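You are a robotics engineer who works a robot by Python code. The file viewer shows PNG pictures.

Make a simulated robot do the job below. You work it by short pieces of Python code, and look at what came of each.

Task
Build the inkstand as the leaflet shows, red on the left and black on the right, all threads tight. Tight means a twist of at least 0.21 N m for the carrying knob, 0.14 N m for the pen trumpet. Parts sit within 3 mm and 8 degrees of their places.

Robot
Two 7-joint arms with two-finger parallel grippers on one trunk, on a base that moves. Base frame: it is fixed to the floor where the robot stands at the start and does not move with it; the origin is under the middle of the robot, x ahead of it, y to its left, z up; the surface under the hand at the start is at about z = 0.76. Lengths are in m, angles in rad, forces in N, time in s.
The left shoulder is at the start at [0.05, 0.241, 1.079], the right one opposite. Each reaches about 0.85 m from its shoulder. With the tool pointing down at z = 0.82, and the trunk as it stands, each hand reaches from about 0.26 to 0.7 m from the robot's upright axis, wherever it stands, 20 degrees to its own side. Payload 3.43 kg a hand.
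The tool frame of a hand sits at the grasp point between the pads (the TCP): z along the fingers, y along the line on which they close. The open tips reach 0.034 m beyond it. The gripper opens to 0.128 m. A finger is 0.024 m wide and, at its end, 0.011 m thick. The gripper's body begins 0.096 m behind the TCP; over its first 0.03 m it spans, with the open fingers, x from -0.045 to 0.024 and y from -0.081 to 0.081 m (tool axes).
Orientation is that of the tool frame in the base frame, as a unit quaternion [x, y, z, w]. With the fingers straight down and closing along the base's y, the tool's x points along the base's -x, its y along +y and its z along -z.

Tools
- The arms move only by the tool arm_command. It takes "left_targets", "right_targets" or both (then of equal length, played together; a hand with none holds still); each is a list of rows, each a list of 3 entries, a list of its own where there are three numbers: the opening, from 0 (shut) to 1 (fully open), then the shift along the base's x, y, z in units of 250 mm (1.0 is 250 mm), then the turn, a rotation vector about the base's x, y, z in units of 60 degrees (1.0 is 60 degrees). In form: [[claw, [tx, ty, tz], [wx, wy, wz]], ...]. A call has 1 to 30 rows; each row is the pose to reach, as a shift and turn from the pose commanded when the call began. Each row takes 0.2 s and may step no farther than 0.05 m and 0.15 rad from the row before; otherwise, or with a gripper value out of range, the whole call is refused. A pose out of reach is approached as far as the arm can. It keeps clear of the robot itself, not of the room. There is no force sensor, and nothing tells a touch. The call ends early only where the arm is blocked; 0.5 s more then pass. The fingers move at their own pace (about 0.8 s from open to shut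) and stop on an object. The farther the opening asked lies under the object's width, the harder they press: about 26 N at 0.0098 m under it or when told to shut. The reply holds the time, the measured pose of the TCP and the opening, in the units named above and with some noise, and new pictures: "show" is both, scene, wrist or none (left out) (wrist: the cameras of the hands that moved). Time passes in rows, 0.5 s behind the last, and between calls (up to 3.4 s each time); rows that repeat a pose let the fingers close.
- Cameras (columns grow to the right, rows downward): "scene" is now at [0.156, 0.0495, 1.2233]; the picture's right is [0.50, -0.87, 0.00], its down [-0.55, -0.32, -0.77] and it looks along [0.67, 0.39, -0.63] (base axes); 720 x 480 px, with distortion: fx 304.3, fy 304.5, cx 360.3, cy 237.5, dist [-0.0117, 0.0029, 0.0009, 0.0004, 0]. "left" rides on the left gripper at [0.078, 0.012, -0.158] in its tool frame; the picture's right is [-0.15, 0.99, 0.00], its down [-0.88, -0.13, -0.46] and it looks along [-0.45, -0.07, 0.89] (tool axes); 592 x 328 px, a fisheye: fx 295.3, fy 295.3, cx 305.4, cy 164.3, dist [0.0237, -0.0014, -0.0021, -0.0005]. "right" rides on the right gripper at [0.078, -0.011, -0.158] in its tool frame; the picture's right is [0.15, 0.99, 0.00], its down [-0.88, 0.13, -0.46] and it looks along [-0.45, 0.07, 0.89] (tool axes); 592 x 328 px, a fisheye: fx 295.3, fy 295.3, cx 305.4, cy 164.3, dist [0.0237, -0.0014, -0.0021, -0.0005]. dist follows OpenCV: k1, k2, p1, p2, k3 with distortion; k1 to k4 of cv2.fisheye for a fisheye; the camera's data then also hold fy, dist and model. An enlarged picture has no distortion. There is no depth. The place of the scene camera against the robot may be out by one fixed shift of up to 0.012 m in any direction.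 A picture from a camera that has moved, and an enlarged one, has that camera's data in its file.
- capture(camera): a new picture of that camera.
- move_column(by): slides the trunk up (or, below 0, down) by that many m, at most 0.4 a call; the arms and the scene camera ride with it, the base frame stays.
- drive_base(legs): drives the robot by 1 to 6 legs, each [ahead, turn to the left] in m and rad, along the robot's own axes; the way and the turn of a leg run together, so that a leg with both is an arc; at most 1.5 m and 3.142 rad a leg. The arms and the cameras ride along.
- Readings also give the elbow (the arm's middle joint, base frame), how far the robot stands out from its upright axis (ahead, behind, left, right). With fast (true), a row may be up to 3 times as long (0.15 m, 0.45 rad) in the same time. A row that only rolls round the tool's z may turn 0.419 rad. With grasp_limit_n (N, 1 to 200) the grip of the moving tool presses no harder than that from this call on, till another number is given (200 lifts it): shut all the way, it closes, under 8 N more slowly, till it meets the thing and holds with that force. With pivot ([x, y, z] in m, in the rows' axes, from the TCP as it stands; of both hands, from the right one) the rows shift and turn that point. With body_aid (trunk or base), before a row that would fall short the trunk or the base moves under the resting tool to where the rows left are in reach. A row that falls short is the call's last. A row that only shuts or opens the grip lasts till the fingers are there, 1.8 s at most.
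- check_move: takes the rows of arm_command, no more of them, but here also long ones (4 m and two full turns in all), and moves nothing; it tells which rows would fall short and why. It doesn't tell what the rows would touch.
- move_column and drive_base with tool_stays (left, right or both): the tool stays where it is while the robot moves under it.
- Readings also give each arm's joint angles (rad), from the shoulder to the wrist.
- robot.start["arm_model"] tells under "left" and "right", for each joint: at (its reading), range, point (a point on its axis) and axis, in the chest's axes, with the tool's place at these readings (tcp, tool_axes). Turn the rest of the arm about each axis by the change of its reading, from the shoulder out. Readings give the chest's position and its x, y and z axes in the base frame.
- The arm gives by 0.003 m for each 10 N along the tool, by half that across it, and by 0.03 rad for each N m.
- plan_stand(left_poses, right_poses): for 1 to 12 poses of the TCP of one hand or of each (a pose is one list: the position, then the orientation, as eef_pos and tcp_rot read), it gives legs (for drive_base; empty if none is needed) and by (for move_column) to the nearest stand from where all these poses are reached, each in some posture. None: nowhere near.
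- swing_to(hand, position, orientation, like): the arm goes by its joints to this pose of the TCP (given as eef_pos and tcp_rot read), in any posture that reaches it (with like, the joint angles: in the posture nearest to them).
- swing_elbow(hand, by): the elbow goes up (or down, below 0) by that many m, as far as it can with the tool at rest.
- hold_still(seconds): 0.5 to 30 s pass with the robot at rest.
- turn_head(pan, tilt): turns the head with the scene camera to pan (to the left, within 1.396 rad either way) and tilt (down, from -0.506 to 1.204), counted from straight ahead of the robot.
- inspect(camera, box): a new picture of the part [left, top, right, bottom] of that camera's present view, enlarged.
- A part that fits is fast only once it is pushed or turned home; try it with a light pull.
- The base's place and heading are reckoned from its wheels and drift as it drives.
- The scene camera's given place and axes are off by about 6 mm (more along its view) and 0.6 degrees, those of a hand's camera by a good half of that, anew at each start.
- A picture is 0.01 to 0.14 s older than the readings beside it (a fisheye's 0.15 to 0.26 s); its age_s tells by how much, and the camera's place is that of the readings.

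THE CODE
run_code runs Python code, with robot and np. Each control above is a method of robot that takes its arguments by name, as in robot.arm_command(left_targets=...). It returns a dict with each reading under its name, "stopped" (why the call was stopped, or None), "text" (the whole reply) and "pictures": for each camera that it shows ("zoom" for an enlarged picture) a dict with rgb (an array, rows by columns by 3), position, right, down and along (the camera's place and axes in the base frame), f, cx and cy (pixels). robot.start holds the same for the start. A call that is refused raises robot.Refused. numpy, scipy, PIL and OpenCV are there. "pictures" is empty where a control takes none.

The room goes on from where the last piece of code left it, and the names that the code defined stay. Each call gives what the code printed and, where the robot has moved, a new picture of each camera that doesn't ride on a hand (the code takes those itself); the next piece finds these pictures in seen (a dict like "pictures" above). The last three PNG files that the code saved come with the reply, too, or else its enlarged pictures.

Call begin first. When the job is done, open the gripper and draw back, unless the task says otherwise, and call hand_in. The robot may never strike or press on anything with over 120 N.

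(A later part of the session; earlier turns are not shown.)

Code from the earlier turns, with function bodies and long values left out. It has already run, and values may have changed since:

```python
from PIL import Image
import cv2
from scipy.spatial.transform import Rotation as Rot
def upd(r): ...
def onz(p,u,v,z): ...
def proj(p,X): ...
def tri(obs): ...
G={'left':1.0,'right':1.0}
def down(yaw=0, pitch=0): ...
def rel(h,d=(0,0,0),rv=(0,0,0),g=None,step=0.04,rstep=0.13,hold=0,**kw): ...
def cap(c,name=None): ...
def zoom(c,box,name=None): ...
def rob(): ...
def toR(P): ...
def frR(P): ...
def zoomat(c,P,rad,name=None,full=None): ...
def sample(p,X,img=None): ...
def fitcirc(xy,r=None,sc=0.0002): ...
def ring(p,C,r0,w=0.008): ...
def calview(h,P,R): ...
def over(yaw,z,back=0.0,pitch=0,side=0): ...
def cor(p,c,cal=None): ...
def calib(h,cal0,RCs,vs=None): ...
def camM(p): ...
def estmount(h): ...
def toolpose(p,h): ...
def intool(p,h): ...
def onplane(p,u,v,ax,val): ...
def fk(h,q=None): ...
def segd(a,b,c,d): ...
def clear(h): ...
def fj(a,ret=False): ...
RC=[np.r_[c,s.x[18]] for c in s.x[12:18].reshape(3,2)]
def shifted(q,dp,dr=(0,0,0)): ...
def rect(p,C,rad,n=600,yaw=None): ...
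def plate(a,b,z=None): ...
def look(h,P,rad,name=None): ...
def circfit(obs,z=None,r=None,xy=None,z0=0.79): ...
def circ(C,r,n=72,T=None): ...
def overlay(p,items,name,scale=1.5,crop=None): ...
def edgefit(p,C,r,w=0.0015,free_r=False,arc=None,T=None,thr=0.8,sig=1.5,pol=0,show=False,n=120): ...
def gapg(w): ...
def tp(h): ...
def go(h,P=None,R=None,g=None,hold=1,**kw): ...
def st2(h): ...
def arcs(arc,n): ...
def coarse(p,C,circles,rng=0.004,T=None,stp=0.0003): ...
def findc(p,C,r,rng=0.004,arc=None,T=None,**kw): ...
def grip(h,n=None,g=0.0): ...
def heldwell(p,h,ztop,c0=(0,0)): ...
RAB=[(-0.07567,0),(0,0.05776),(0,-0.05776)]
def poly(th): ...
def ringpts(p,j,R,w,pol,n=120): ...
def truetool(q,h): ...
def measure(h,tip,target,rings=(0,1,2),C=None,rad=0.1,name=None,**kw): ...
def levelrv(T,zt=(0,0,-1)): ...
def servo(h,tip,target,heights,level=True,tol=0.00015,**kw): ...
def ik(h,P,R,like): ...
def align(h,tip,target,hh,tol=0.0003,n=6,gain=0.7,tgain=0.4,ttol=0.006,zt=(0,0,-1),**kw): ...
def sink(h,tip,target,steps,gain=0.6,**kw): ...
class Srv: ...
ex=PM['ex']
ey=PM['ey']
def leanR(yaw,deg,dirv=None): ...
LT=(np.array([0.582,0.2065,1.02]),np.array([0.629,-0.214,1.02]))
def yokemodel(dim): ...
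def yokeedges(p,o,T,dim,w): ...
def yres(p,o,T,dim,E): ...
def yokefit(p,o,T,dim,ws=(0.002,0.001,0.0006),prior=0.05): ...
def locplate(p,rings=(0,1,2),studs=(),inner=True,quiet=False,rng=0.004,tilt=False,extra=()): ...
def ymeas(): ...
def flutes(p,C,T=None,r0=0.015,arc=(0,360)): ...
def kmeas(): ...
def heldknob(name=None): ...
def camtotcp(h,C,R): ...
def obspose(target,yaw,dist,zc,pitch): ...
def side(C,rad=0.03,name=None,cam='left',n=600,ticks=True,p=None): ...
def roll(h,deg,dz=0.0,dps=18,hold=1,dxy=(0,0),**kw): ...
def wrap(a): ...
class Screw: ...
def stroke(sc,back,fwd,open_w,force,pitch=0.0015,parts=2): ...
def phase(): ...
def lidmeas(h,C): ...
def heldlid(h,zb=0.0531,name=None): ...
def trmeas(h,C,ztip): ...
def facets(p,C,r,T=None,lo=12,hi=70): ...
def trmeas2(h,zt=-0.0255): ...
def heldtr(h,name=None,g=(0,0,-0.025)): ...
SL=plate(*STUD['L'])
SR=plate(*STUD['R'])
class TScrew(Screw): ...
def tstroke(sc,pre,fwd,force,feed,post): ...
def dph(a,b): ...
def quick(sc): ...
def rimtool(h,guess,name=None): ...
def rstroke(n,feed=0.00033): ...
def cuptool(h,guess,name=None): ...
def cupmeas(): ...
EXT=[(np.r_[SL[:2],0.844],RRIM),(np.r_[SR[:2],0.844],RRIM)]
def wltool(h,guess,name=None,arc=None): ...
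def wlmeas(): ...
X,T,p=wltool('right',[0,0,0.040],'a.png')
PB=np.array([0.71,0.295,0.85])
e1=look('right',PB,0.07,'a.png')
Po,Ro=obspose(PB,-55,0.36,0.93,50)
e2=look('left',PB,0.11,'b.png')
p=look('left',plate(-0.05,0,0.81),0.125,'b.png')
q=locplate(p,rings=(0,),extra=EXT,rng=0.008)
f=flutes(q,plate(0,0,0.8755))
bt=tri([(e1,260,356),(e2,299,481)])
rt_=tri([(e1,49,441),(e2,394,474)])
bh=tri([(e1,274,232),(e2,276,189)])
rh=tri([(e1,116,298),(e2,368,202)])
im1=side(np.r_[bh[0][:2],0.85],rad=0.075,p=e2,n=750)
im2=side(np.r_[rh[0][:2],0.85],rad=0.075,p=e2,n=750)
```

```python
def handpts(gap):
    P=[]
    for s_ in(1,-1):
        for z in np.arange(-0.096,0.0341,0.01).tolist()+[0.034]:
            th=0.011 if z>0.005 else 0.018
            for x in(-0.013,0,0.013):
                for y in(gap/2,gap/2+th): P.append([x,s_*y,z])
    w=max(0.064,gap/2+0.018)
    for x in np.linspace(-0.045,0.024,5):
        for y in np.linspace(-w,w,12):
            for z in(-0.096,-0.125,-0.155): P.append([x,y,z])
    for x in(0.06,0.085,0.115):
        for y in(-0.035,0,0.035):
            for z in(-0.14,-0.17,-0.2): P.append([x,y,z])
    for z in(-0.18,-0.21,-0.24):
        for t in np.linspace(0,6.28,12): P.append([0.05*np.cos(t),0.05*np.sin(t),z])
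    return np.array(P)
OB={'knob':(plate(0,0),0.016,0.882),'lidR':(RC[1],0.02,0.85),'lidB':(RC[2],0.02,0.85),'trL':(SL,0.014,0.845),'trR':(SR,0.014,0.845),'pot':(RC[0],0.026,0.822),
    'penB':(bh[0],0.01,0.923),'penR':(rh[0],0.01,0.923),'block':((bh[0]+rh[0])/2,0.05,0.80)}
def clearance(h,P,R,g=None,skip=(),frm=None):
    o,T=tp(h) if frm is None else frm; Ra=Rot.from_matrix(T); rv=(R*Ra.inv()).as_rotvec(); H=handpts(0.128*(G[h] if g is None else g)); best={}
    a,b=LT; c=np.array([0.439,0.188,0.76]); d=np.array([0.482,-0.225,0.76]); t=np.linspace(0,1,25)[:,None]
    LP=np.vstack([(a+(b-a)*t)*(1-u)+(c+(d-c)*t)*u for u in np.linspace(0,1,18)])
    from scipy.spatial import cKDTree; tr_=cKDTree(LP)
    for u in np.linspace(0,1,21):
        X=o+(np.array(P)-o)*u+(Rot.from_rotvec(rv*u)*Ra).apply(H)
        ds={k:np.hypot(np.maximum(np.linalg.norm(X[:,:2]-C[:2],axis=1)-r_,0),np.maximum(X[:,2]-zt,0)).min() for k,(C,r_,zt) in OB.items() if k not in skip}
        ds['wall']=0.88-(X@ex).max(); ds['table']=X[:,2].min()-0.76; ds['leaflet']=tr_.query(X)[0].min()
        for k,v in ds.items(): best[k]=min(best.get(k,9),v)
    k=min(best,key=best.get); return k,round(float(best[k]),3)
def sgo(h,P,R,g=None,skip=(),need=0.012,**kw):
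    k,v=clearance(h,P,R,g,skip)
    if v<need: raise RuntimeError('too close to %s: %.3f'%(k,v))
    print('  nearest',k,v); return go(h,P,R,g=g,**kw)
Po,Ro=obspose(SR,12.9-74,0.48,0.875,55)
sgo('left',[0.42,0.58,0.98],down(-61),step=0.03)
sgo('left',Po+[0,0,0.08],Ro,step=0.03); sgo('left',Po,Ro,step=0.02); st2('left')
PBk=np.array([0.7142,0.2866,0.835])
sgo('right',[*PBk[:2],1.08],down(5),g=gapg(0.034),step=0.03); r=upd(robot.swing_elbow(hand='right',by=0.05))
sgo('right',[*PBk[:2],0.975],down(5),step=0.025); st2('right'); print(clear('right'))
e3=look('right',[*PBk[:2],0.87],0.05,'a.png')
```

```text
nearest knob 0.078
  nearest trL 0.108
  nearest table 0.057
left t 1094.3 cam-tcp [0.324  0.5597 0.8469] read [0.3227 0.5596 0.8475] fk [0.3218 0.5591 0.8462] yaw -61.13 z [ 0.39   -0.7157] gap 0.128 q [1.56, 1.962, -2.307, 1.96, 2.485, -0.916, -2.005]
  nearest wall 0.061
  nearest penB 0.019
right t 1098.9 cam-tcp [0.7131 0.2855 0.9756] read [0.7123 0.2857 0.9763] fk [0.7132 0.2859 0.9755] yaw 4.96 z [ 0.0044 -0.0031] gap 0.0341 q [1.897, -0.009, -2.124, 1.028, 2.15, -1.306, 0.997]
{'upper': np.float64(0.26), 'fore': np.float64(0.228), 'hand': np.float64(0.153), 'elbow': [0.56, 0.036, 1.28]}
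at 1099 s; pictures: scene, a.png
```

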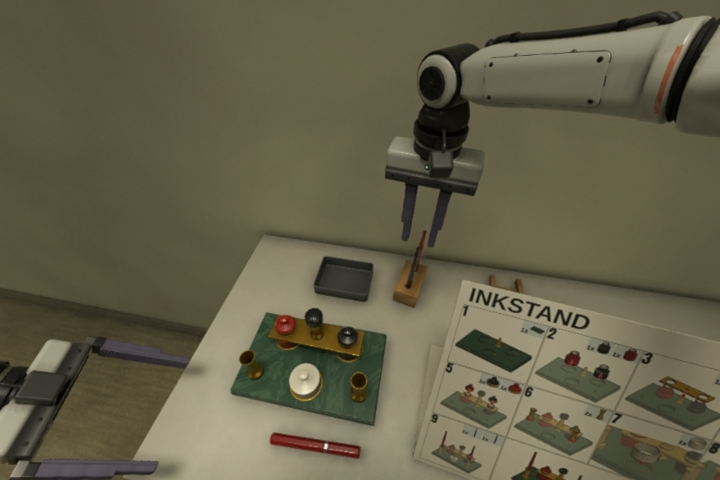

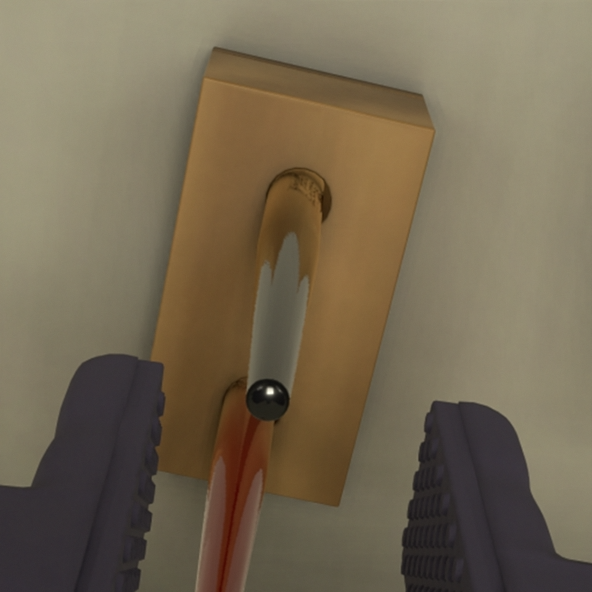

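```python
a=cap('scene','s.png'); b=cap('right','r.png'); c=cap('left','l.png')
st2('right'); st2('left'); print(clear('right'))
```

```text
right t 1099.4 cam-tcp [0.7131 0.2856 0.9754] read [0.7122 0.2858 0.9761] fk [0.7128 0.2863 0.975 ] yaw 4.96 z [ 0.0043 -0.003 ] gap 0.0341 q [1.897, -0.009, -2.124, 1.03, 2.15, -1.304, 0.997]
left t 1099.4 cam-tcp [0.324  0.5598 0.8471] read [0.3227 0.5596 0.8477] fk [0.3227 0.5594 0.8479] yaw -61.11 z [ 0.3903 -0.7152] gap 0.128 q [1.559, 1.963, -2.304, 1.962, 2.484, -0.916, -2.002]
{'upper': np.float64(0.26), 'fore': np.float64(0.228), 'hand': np.float64(0.153), 'elbow': [0.56, 0.036, 1.28]}
at 1099 s; pictures: s.png, r.png, l.png
```

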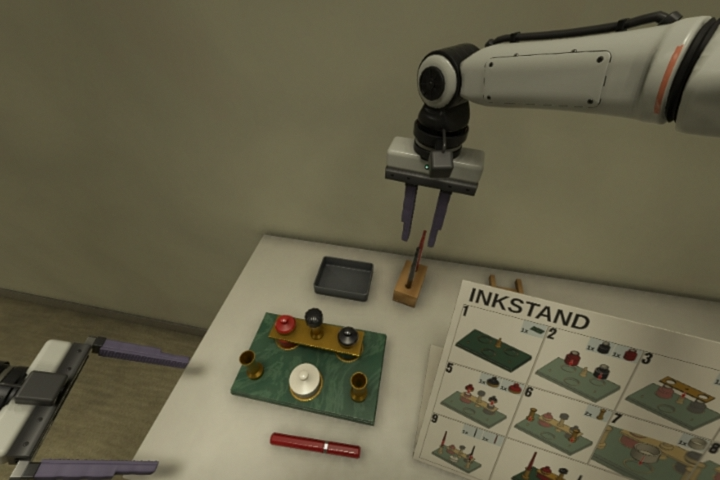

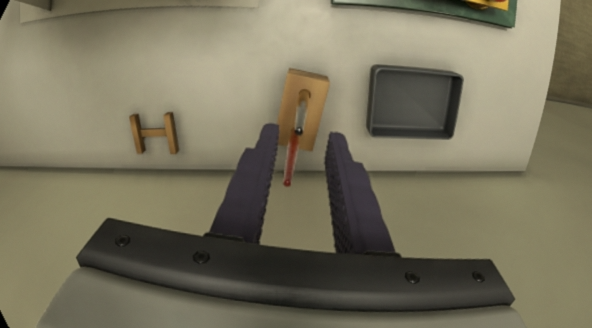

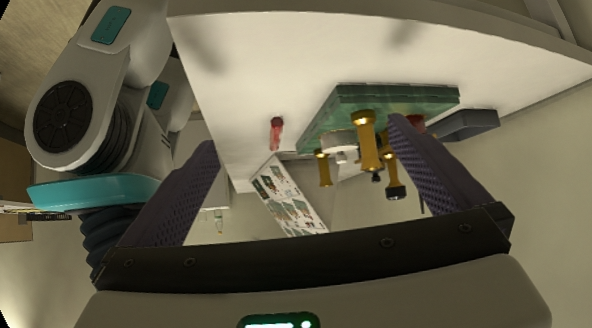

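```python
z=zoom('scene',[410,400,510,480],'a.png')
z=zoom('scene',[380,220,450,310],'b.png')
z=zoom('right',[260,70,340,195],'c.png')
```

```text
at 1099 s; pictures: a.png, b.png, c.png
```

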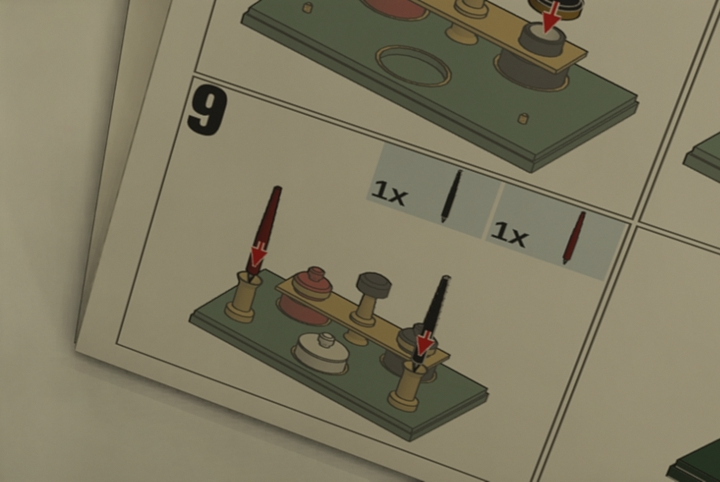

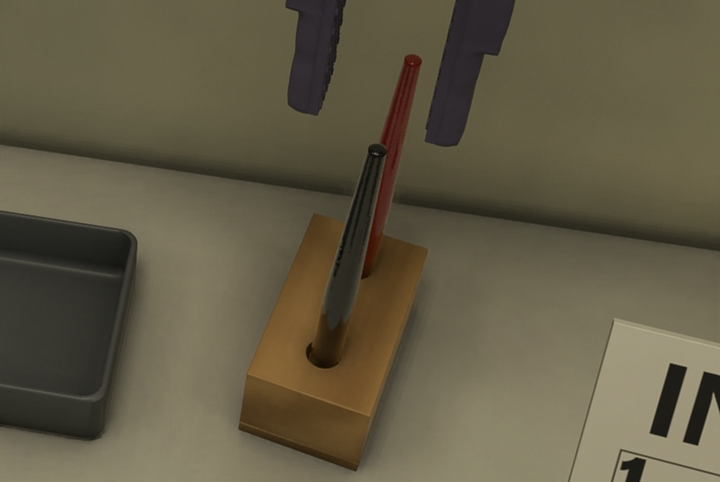

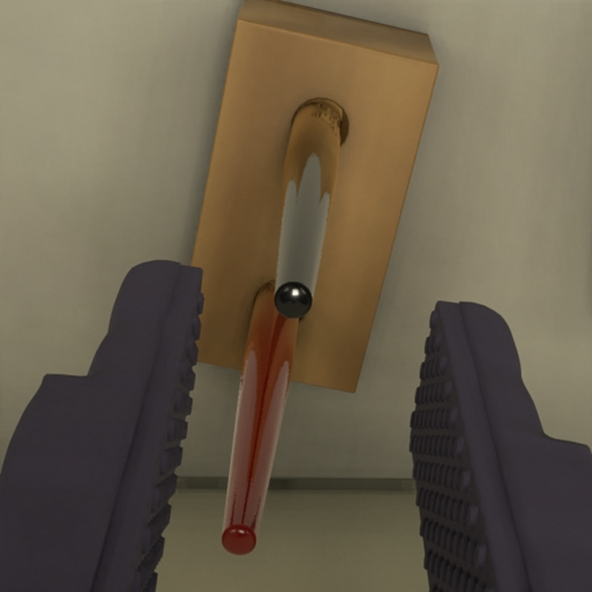

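```python
RB=down(5,0)
sgo('right',[0.7142,0.2864,0.905],RB,skip=('penB',),step=0.02)
st2('right'); print(clear('right'))
p=look('right',[0.7142,0.2864,0.84],0.06,'a.png')
for P in ([0.7142,0.2864,0.80],[0.7135,0.283,0.921]): print(proj(p,P))
z=zoomat('scene',[0.7142,0.2864,0.87],0.09,'b.png')
```

```text
nearest penR 0.027
right t 1100.9 cam-tcp [0.716  0.2868 0.9036] read [0.7155 0.2869 0.9029] fk [0.7161 0.2859 0.9036] yaw 5.07 z [0.0016 0.0052] gap 0.0341 q [1.773, -0.028, -2.175, 1.004, 2.101, -1.192, 0.998]
{'upper': np.float64(0.222), 'fore': np.float64(0.174), 'hand': np.float64(0.155), 'elbow': [0.568, 0.043, 1.24]}
[[298.6279 253.0617]]
[[274.3926 488.0679]]
at 1101 s; pictures: scene, a.png, b.png
```

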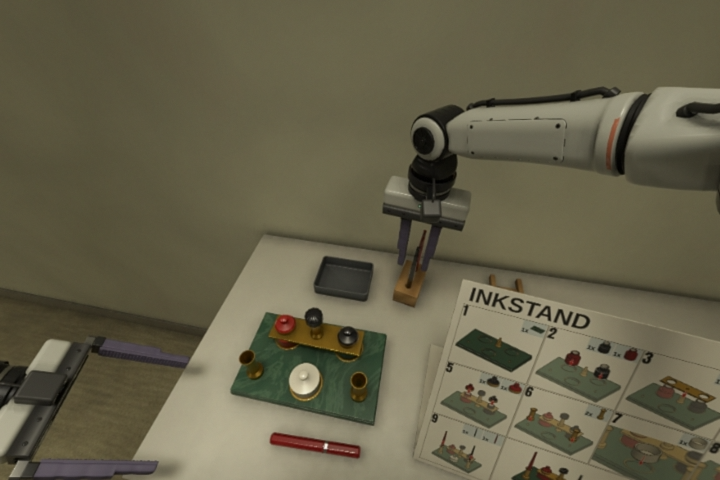

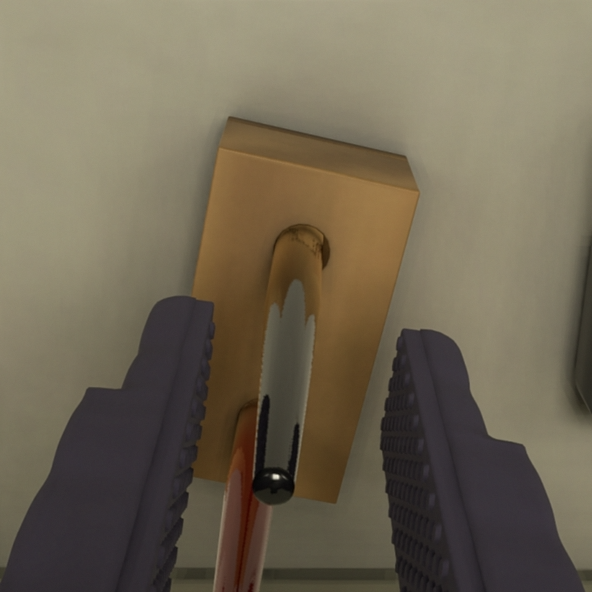

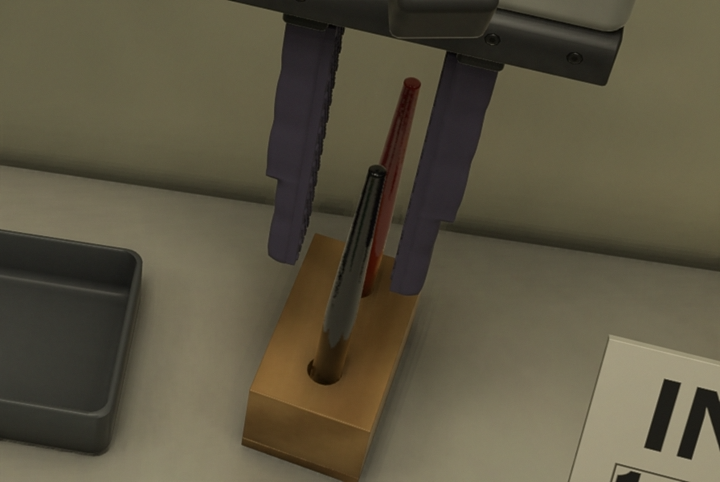

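```python
sgo('right',[0.7137,0.2866,0.858],RB,skip=('penB',),step=0.015)
o,T=st2('right'); print(clear('right'))
p=look('right',[0.7142,0.2864,0.83],0.05,'a.png')
for P in ([0.7142,0.2864,0.80],[0.7135,0.283,0.921],o+T@[0,0,0.034]): print(proj(p,P))
z=zoomat('scene',[0.7142,0.2864,0.86],0.09,'b.png')
```

```text
nearest block 0.024
right t 1102.5 cam-tcp [0.7115 0.2872 0.8589] read [0.712  0.2872 0.8593] fk [0.7121 0.2869 0.8581] yaw 5.02 z [0.0002 0.0041] gap 0.0341 q [1.682, -0.044, -2.19, 0.977, 2.049, -1.134, 1.011]
{'upper': np.float64(0.194), 'fore': np.float64(0.14), 'hand': np.float64(0.152), 'elbow': [0.57, 0.048, 1.212]}
[[297.5883 238.4626]]
[[259.1994 641.3464]]
[[305.191  276.3503]]
at 1103 s; pictures: scene, a.png, b.png
```

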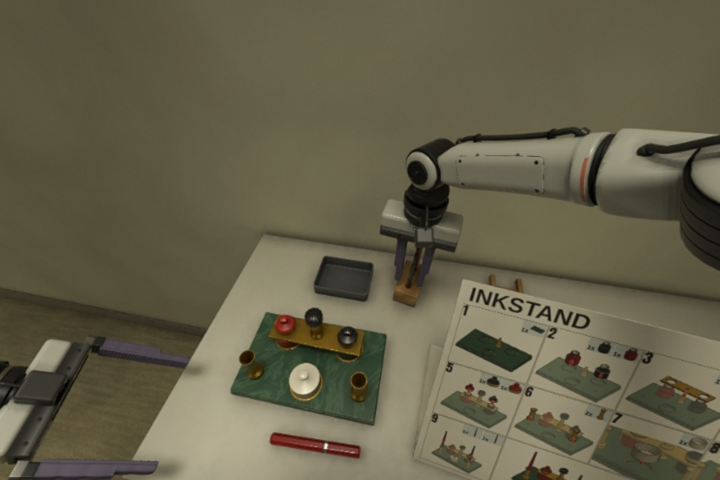

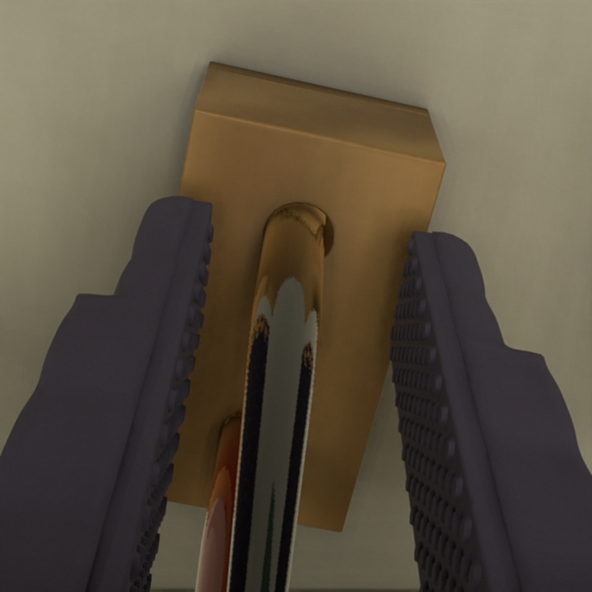

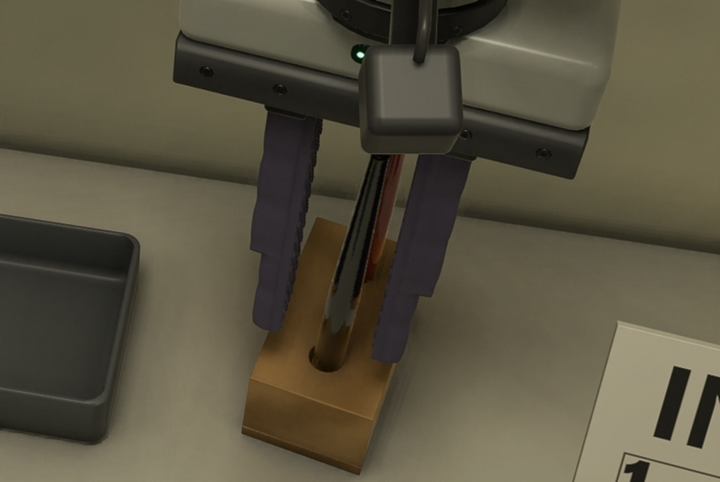

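```python
X=onz(p,[298,234],0.80); print(X)
X=np.array(X).reshape(-1)[:3]
o,T=toolpose(cap('right'),'right'); print('hole in tool',T.T@(X-o))
rel('right',[0.002,-0.0013,0],hold=1)
o,T=st2('right')
p=look('right',[0.7142,0.2864,0.83],0.05,'a.png')
for P in ([0.7142,0.2864,0.80],o+T@[0,0,0.034],o+T@[0,0,0.058]): print(proj(p,P))
```

```text
Traceback (most recent call last):
  File "code140", line 1, in <module>
    X=onz(p,[298,234],0.80); print(X)
TypeError: onz() missing 1 required positional argument: 'z'
at 1103 s; pictures: none, as the robot has not moved
```

```python
X=onz(p,298,234,0.80); print(X)
X=np.array(X).reshape(-1)[:3]
o,T=toolpose(cap('right'),'right'); print('hole in tool',T.T@(X-o))
rel('right',[0.002,-0.0013,0],hold=1)
o,T=st2('right')
p=look('right',[0.7142,0.2864,0.83],0.05,'a.png')
for P in ([0.7142,0.2864,0.80],o+T@[0,0,0.034],o+T@[0,0,0.058]): print(proj(p,P))
```

```text
[0.7133 0.2863 0.8   ]
hole in tool [-0.0017 -0.0011  0.0592]
right t 1103.4 cam-tcp [0.7134 0.2843 0.8591] read [0.7136 0.286  0.8593] fk [0.7131 0.2857 0.8585] yaw 4.92 z [0.0016 0.0049] gap 0.0341 q [1.682, -0.04, -2.189, 0.977, 2.049, -1.134, 1.005]
[[294.6669 239.1949]]
[[285.6748 283.801 ]]
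[[286.7101 236.0877]]
at 1104 s; pictures: scene, a.png
```

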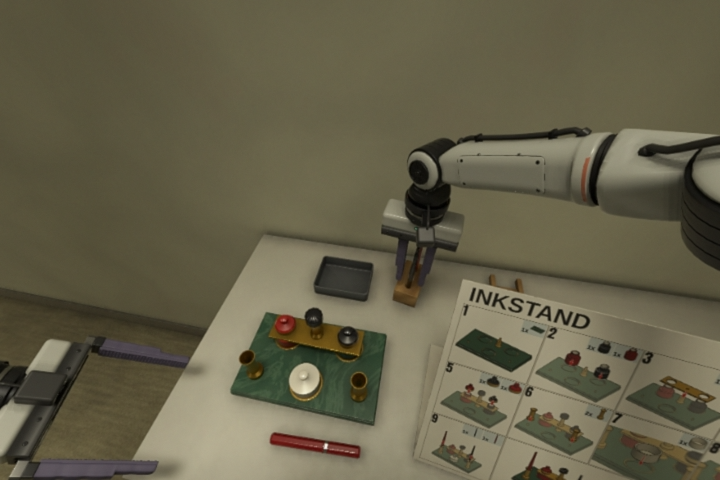

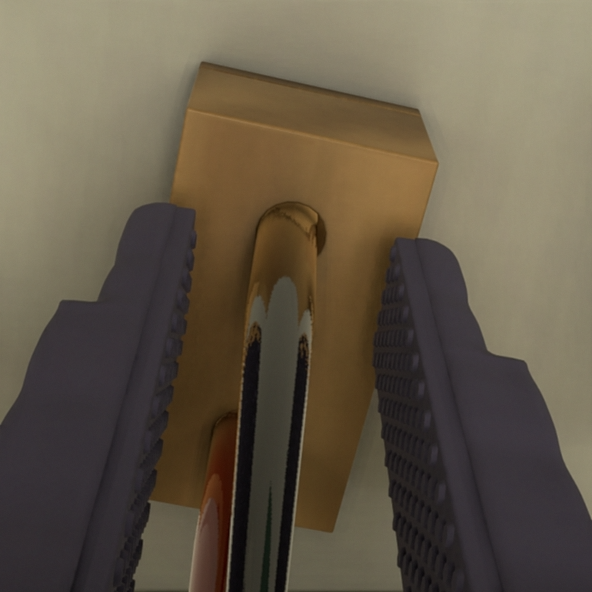

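```python
rel('right',g=gapg(0.018),hold=2,grasp_limit_n=12)
grip('right',12)
o,T=st2('right')
p=look('right',[0.7142,0.2864,0.83],0.05,'a.png')
z=zoomat('scene',[0.7142,0.2864,0.85],0.09,'b.png')
```

```text
gap 0.0107
right t 1106.9 cam-tcp [0.7137 0.2859 0.8595] read [0.7147 0.2869 0.8585] fk [0.7141 0.2861 0.8587] yaw 5.15 z [-0.0021 -0.0031] gap 0.0107 q [1.677, -0.049, -2.187, 0.958, 2.049, -1.148, 0.997]
at 1107 s; pictures: scene, a.png, b.png
```

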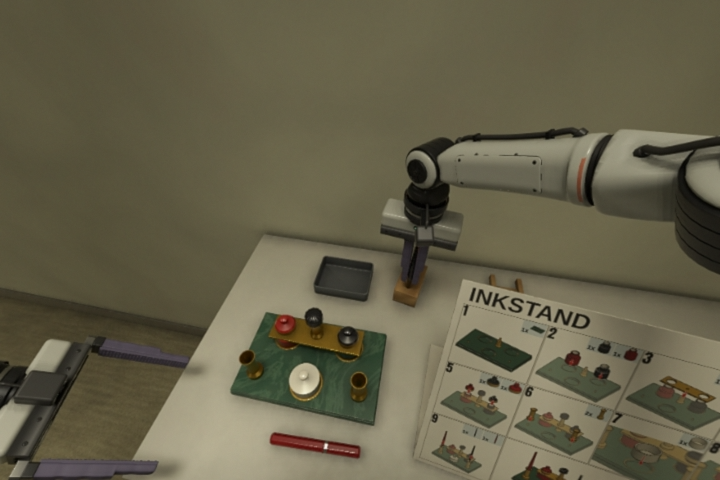

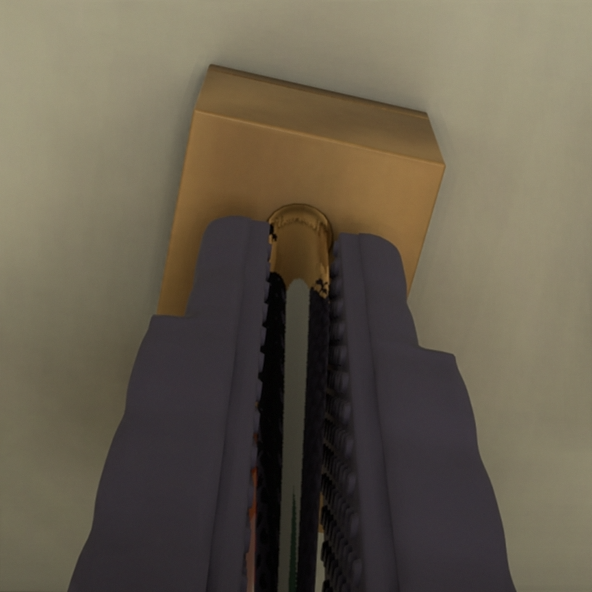

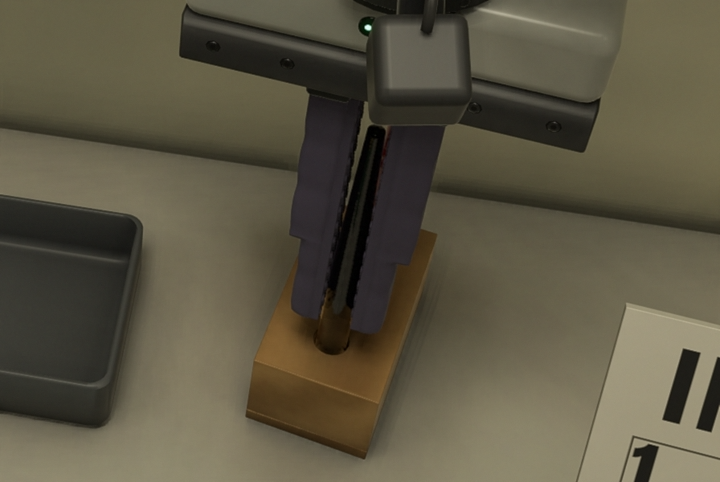

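```python
ZG=0.859
rel('right',[0,0,0.02],step=0.005,hold=1)
st2('right')
z=zoomat('scene',[0.7142,0.2864,0.83],0.07,'a.png')
rel('right',[0,0,0.035],step=0.007,hold=1)
st2('right')
z=zoomat('scene',[0.7142,0.2864,0.83],0.07,'b.png')
o,T=tp('right'); p=look('right',o+T@[0,0,0.07],0.05,'c.png')
```

```text
right t 1108.6 cam-tcp [0.715  0.2859 0.8793] read [0.7153 0.2852 0.8795] fk [0.7141 0.2856 0.879 ] yaw 5.11 z [-0.0018 -0.0022] gap 0.0107 q [1.714, -0.033, -2.164, 0.984, 2.053, -1.178, 1.005]
right t 1109.9 cam-tcp [0.7151 0.2853 0.9133] read [0.7143 0.2851 0.9145] fk [0.7156 0.2853 0.9135] yaw 5.06 z [-0.0015 -0.0027] gap 0.0107 q [1.77, -0.014, -2.124, 1.005, 2.061, -1.236, 1.007]
at 1110 s; pictures: scene, a.png, b.png, c.png
```

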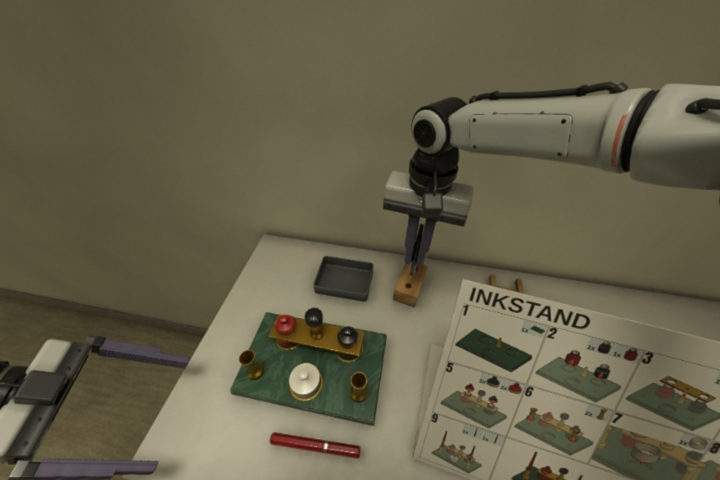

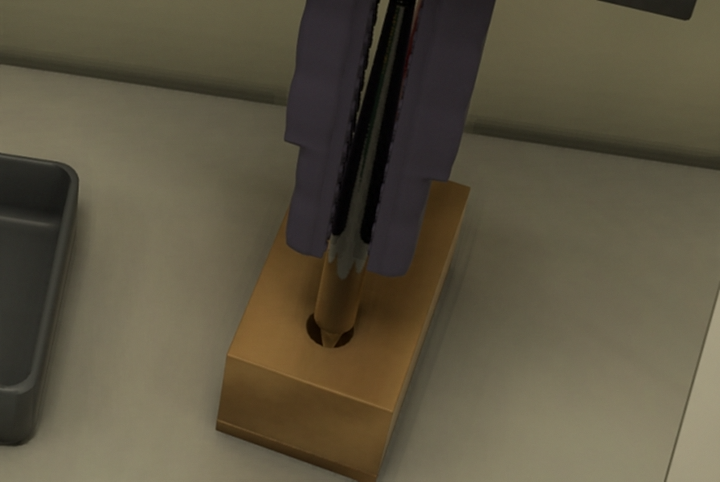

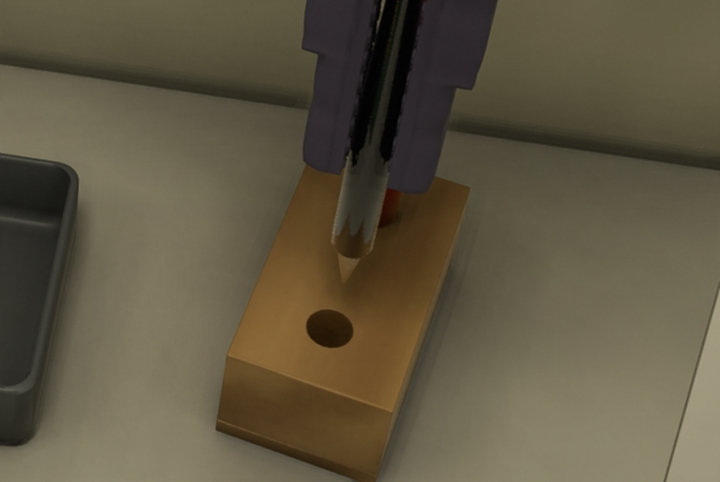

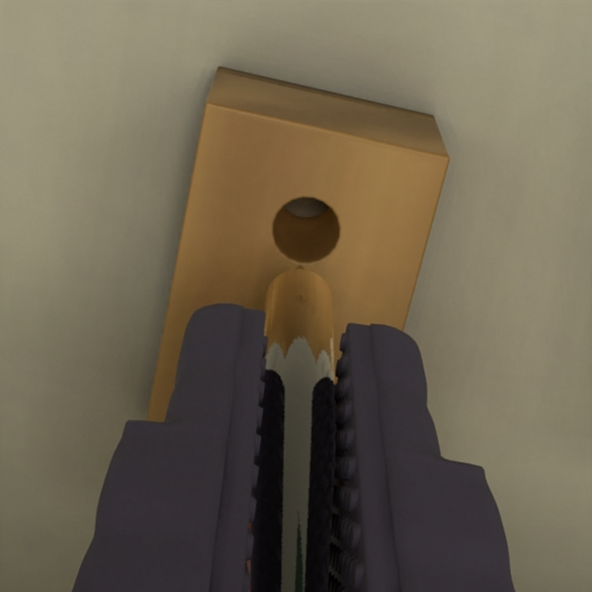

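```python
OB.pop('penB')
sgo('right',[0.712,0.286,0.99],RB,step=0.025,skip=())
print(clear('right'))
sgo('right',[0.60,0.30,0.99],down(9,0),step=0.025)
print(clear('right'))
sgo('right',[SR[0],SR[1],0.985],down(13,0),step=0.025)
print(clear('right'))
sgo('right',[SR[0],SR[1],0.96],down(13,0),step=0.015)
o,T=st2('right'); print(clear('right'))
im=side([SR[0],SR[1],0.885],0.06,'a.png')
p=look('right',[SR[0],SR[1],0.86],0.06,'b.png')
```

```text
nearest penR 0.024
{'upper': np.float64(0.26), 'fore': np.float64(0.238), 'hand': np.float64(0.153), 'elbow': [0.562, 0.032, 1.28]}
  nearest penR 0.042
{'upper': np.float64(0.296), 'fore': np.float64(0.226), 'hand': np.float64(0.095), 'elbow': [0.548, 0.019, 1.322]}
  nearest leaflet 0.07
{'upper': np.float64(0.323), 'fore': np.float64(0.245), 'hand': np.float64(0.137), 'elbow': [0.525, 0.032, 1.355]}
  nearest leaflet 0.068
right t 1115.4 cam-tcp [0.4802 0.2991 0.9604] read [0.4806 0.3002 0.958 ] fk [0.4802 0.2995 0.9594] yaw 12.93 z [-0.0036  0.0006] gap 0.0107 q [2.112, -0.044, -2.023, 1.829, 2.054, -1.03, 1.602]
{'upper': np.float64(0.313), 'fore': np.float64(0.222), 'hand': np.float64(0.138), 'elbow': [0.531, 0.041, 1.341]}
at 1116 s; pictures: scene, a.png, b.png
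```

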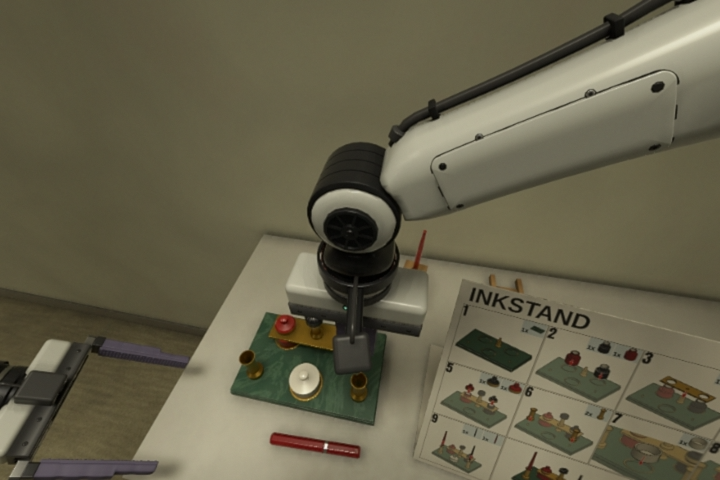

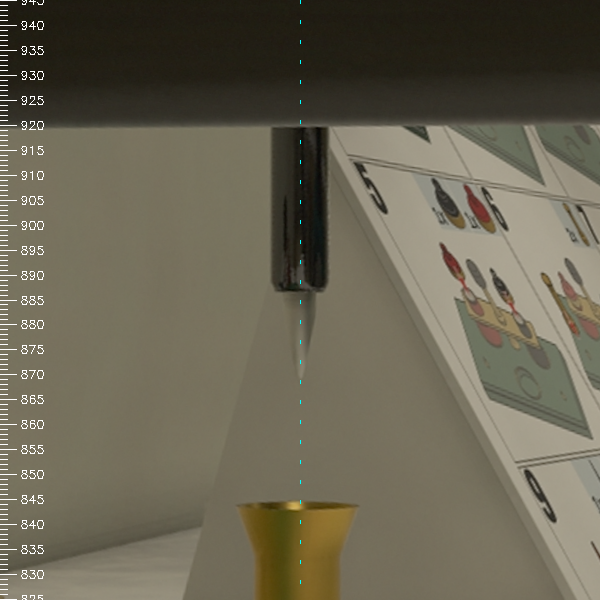

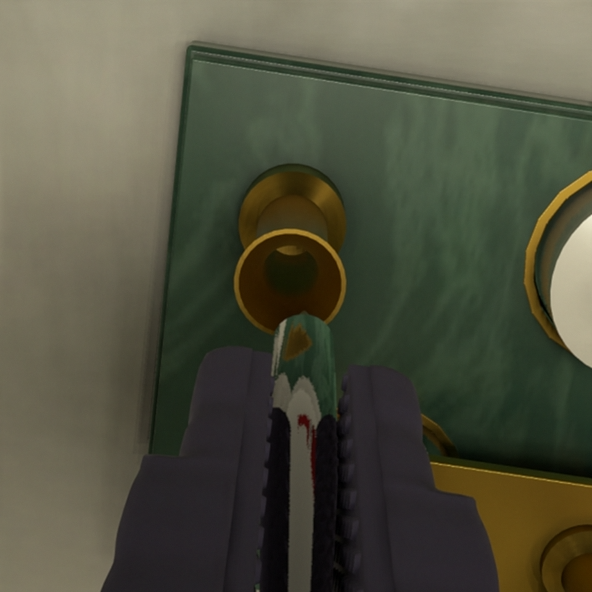

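```python
pt=intool(p,'right')
tipB=onplane(pt,304,311,2,0.091); print('tip in tool',tipB)
for zz in (0.034,0.05,0.073,0.091): print(zz,proj(pt,[0,0,zz]))
ov=p['rgb'].copy()
for P in circ(np.array([tipB[0],tipB[1],0.073]),0.0059,40):
    u=proj(pt,P)[0]; cv2.circle(ov,(int(round(u[0])),int(round(u[1]))),0,(255,0,255),-1)
Image.fromarray(ov[250:400,230:380]).resize((600,600),Image.BICUBIC).save('c.png')
sv=Srv('right',tipB,[SR[0],SR[1],0.844],C=plate(-0.06,-0.05),rad=0.09,rings=(0,),extra=EXT,quiet=False)
sv.m(); sv.m()
print(RAB,EXT)
```

```text
tip in tool [0.0007 0.0003 0.091 ]
0.034 [[300.1579 423.6431]]
0.05 [[300.8387 387.8817]]
0.073 [[301.6775 343.8191]]
0.091 [[302.2415 314.1943]]
locplate shift [ 0.09  2.18 -1.26] yaw -0.09 pts [(0, 72), (0, 63)] 1 mad 0.05
tip [0.4793 0.3016 0.8687] err(mm) [  2.5256  -2.5536 -24.653 ] tool z [-0.003   0.0013] yaw 12.86
locplate shift [ 0.02  2.19 -1.22] yaw -0.1 pts [(0, 72), (0, 63)] 1 mad 0.05
tip [0.4793 0.3016 0.8687] err(mm) [  2.5165  -2.5531 -24.6781] tool z [-0.0031  0.0013] yaw 12.84
[(-0.07567, 0), (0, 0.05776), (0, -0.05776)] [(array([0.4409, 0.4776, 0.844 ]), 0.01242), (array([0.4818, 0.299 , 0.844 ]), 0.01242)]
at 1117 s; pictures: scene, c.png
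```

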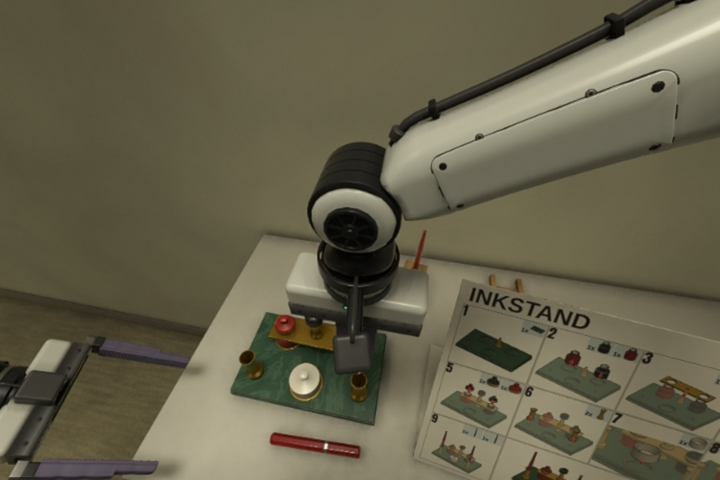

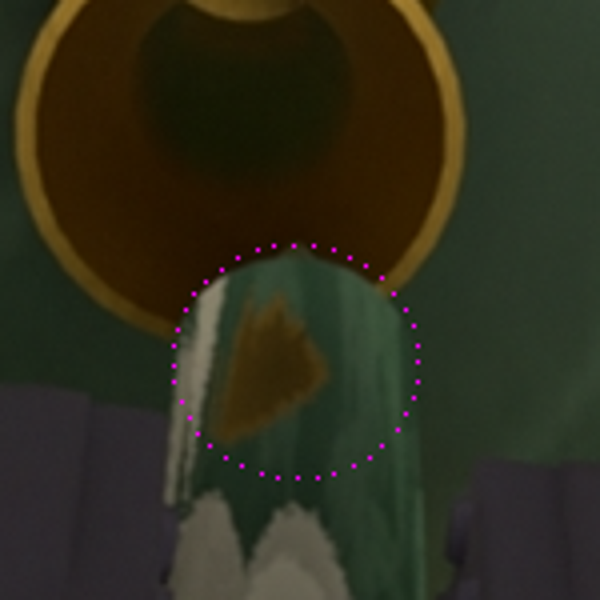

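```python
sv=Srv('right',[0.0004,0.0003,0.091],[SR[0],SR[1],0.844],C=plate(-0.06,-0.05),rad=0.09,rings=(0,),extra=EXT,quiet=True)
sv.m()
sv.to(0.012); sv.to(0.002)
im=side([SR[0],SR[1],0.855],0.04,'a.png')
p=look('right',[SR[0],SR[1],0.85],0.04,'b.png')
```

```text
tip [0.4796 0.3017 0.8686] err(mm) [  2.2151  -2.666  -24.6492] tool z [-0.0031  0.0013] yaw 12.85
tip [0.4806 0.2997 0.8541] err(mm) [  1.2449  -0.6698 -10.1449] tool z [-0.0042  0.0031] yaw 12.94
tip [0.4818 0.2996 0.8464] err(mm) [ 0.0412 -0.5701 -2.3668] tool z [ 0.0005 -0.0069] yaw 12.87
at 1120 s; pictures: scene, a.png, b.png
```

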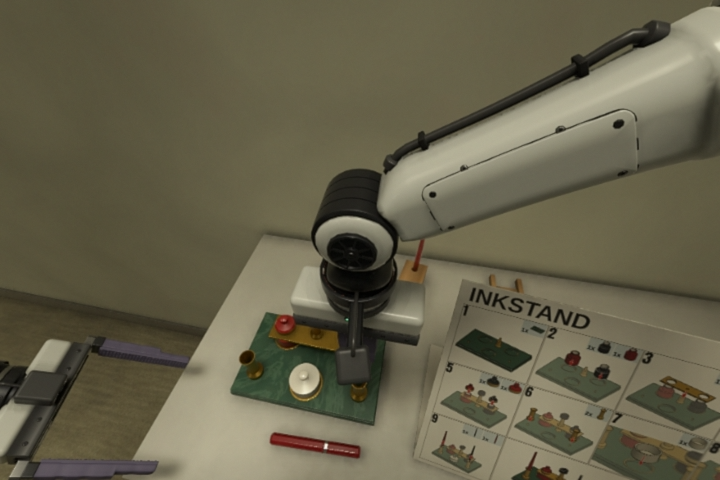

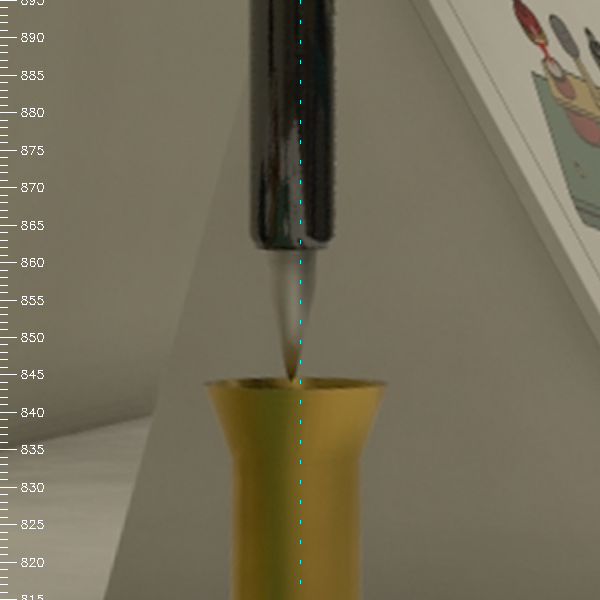

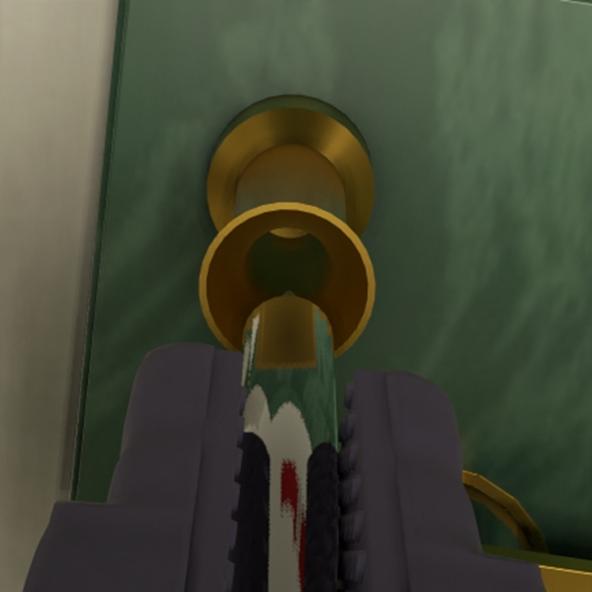

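```python
c=findc(p,np.array([SR[0],SR[1],0.844]),0.01242,rng=0.004,free_r=True); print(c)
for zz in np.arange(0.79,0.816,0.002):
    X=onz(p,290,238,zz); print(round(zz,3),round(np.linalg.norm(X[:2]-c[0][:2]),4),end='; ')
print()
sv.to(-0.010); sv.to(-0.020)
im=side([SR[0],SR[1],0.855],0.04,'a.png')
p=look('right',[SR[0],SR[1],0.85],0.04,'b.png')
```

```text
(array([0.4818, 0.2978, 0.844 ]), 0.01242, '104/120')
0.79 0.0086; 0.792 0.008; 0.794 0.0074; 0.796 0.0068; 0.798 0.0062; 0.8 0.0056; 0.802 0.005; 0.804 0.0044; 0.806 0.0039; 0.808 0.0033; 0.81 0.0027; 0.812 0.0021; 0.814 0.0015; 
tip [0.4811 0.2981 0.8341] err(mm) [0.7346 0.9265 9.904 ] tool z [ 0.0005 -0.0045] yaw 12.99
tip [0.4823 0.2983 0.8241] err(mm) [-0.4683  0.7167 19.8939] tool z [ 0.0005 -0.0058] yaw 12.91
at 1123 s; pictures: scene, a.png, b.png
```

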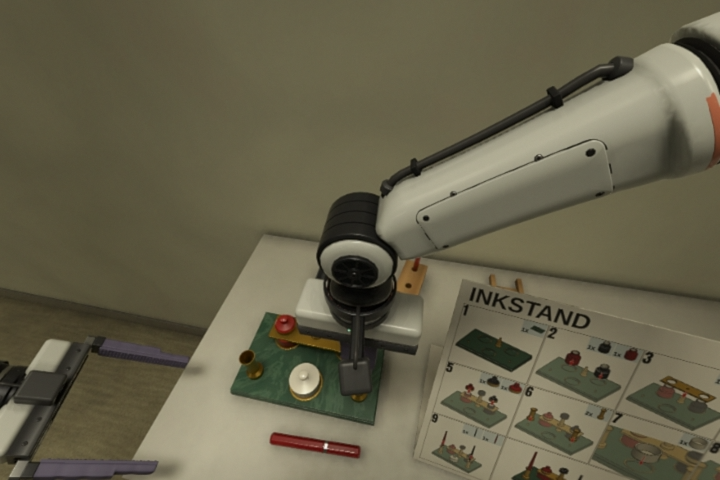

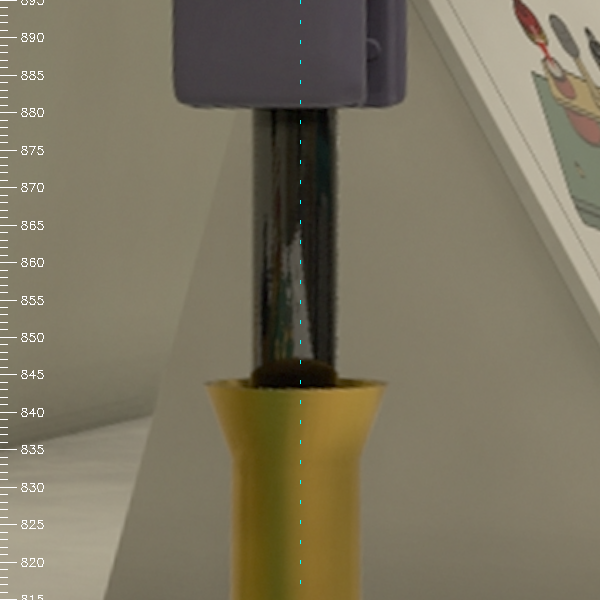

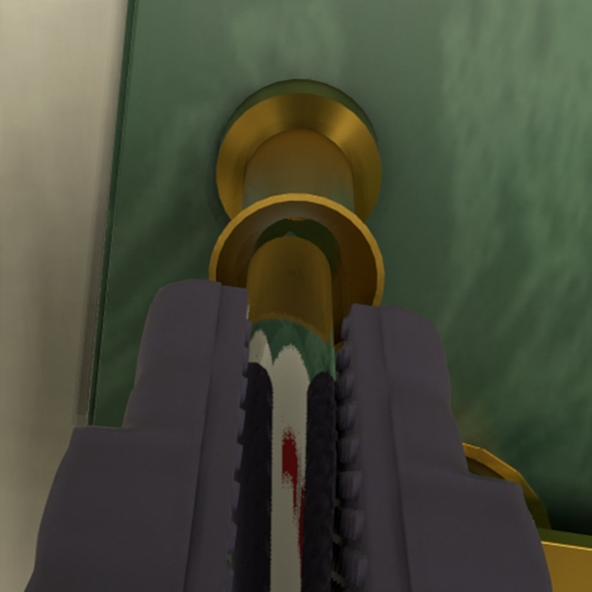

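```python
c=sv.sink([0.006,0.006,0.006,0.005])
print(c)
im=side([SR[0],SR[1],0.855],0.04,'a.png')
p=look('right',[SR[0],SR[1],0.85],0.04,'b.png')
```

```text
tip [0.4819 0.2991 0.8175] err(mm) [-0.0427 -0.0561 26.5439] tool z [ 0.0001 -0.0061] yaw 12.85
tip [0.4819 0.2992 0.8117] err(mm) [-0.007  -0.1185 32.3212] tool z [-0.0002 -0.0088] yaw 12.92
tip [0.4825 0.2992 0.8048] err(mm) [-0.613  -0.1778 39.1969] tool z [-0.0016 -0.0053] yaw 12.96
tip [0.4823 0.2992 0.8006] err(mm) [-0.4447 -0.1485 43.3644] tool z [-0.0012 -0.0058] yaw 12.85
False
at 1128 s; pictures: scene, a.png, b.png
```

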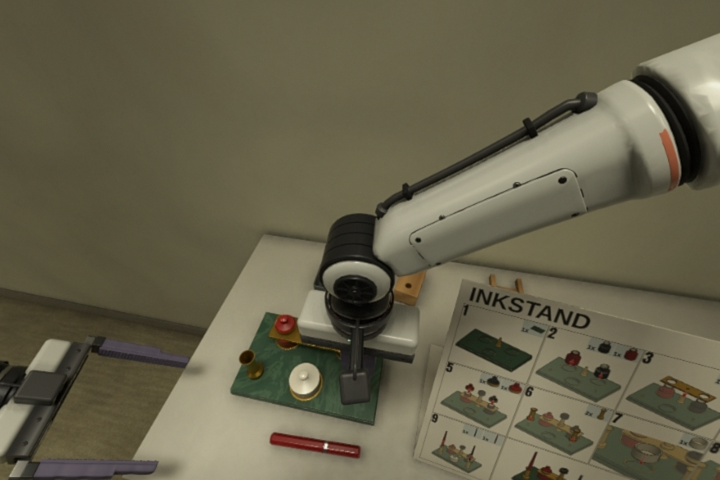

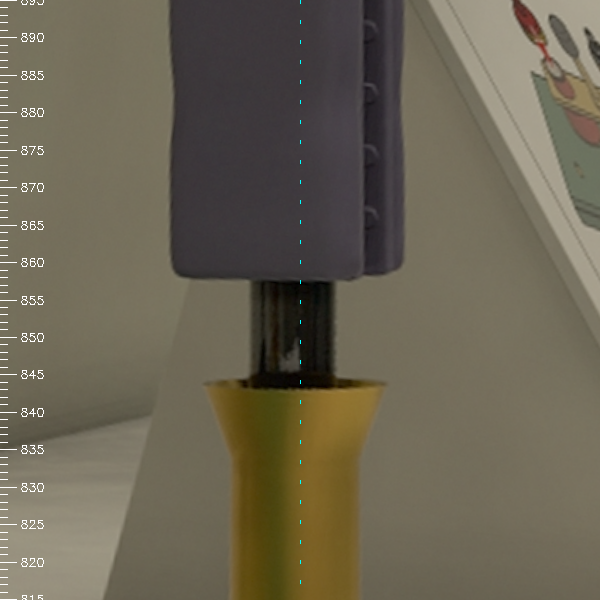

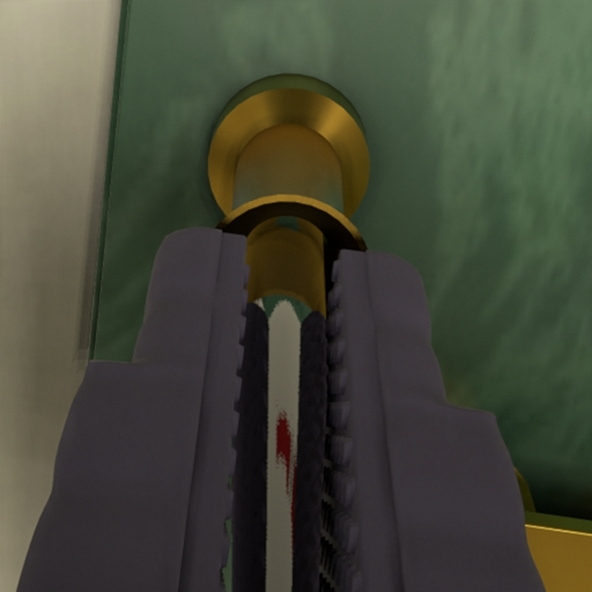

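```python
c=sv.sink([0.002,0.0015,0.0015,0.0015,0.0015])
print(c)
im=side([SR[0],SR[1],0.855],0.04,'a.png')
p=look('right',[SR[0],SR[1],0.87],0.06,'b.png')
```

```text
tip [0.4822 0.2997 0.7981] err(mm) [-0.3286 -0.6733 45.8964] tool z [-0.0014 -0.0049] yaw 12.94
tip [0.4822 0.2996 0.7972] err(mm) [-0.3115 -0.5389 46.7519] tool z [-0.0008 -0.0057] yaw 12.86
tip [0.4822 0.2996 0.7972] err(mm) [-0.3366 -0.5638 46.7642] tool z [-0.0002 -0.0058] yaw 12.86
contact
True
at 1132 s; pictures: scene, a.png, b.png
```

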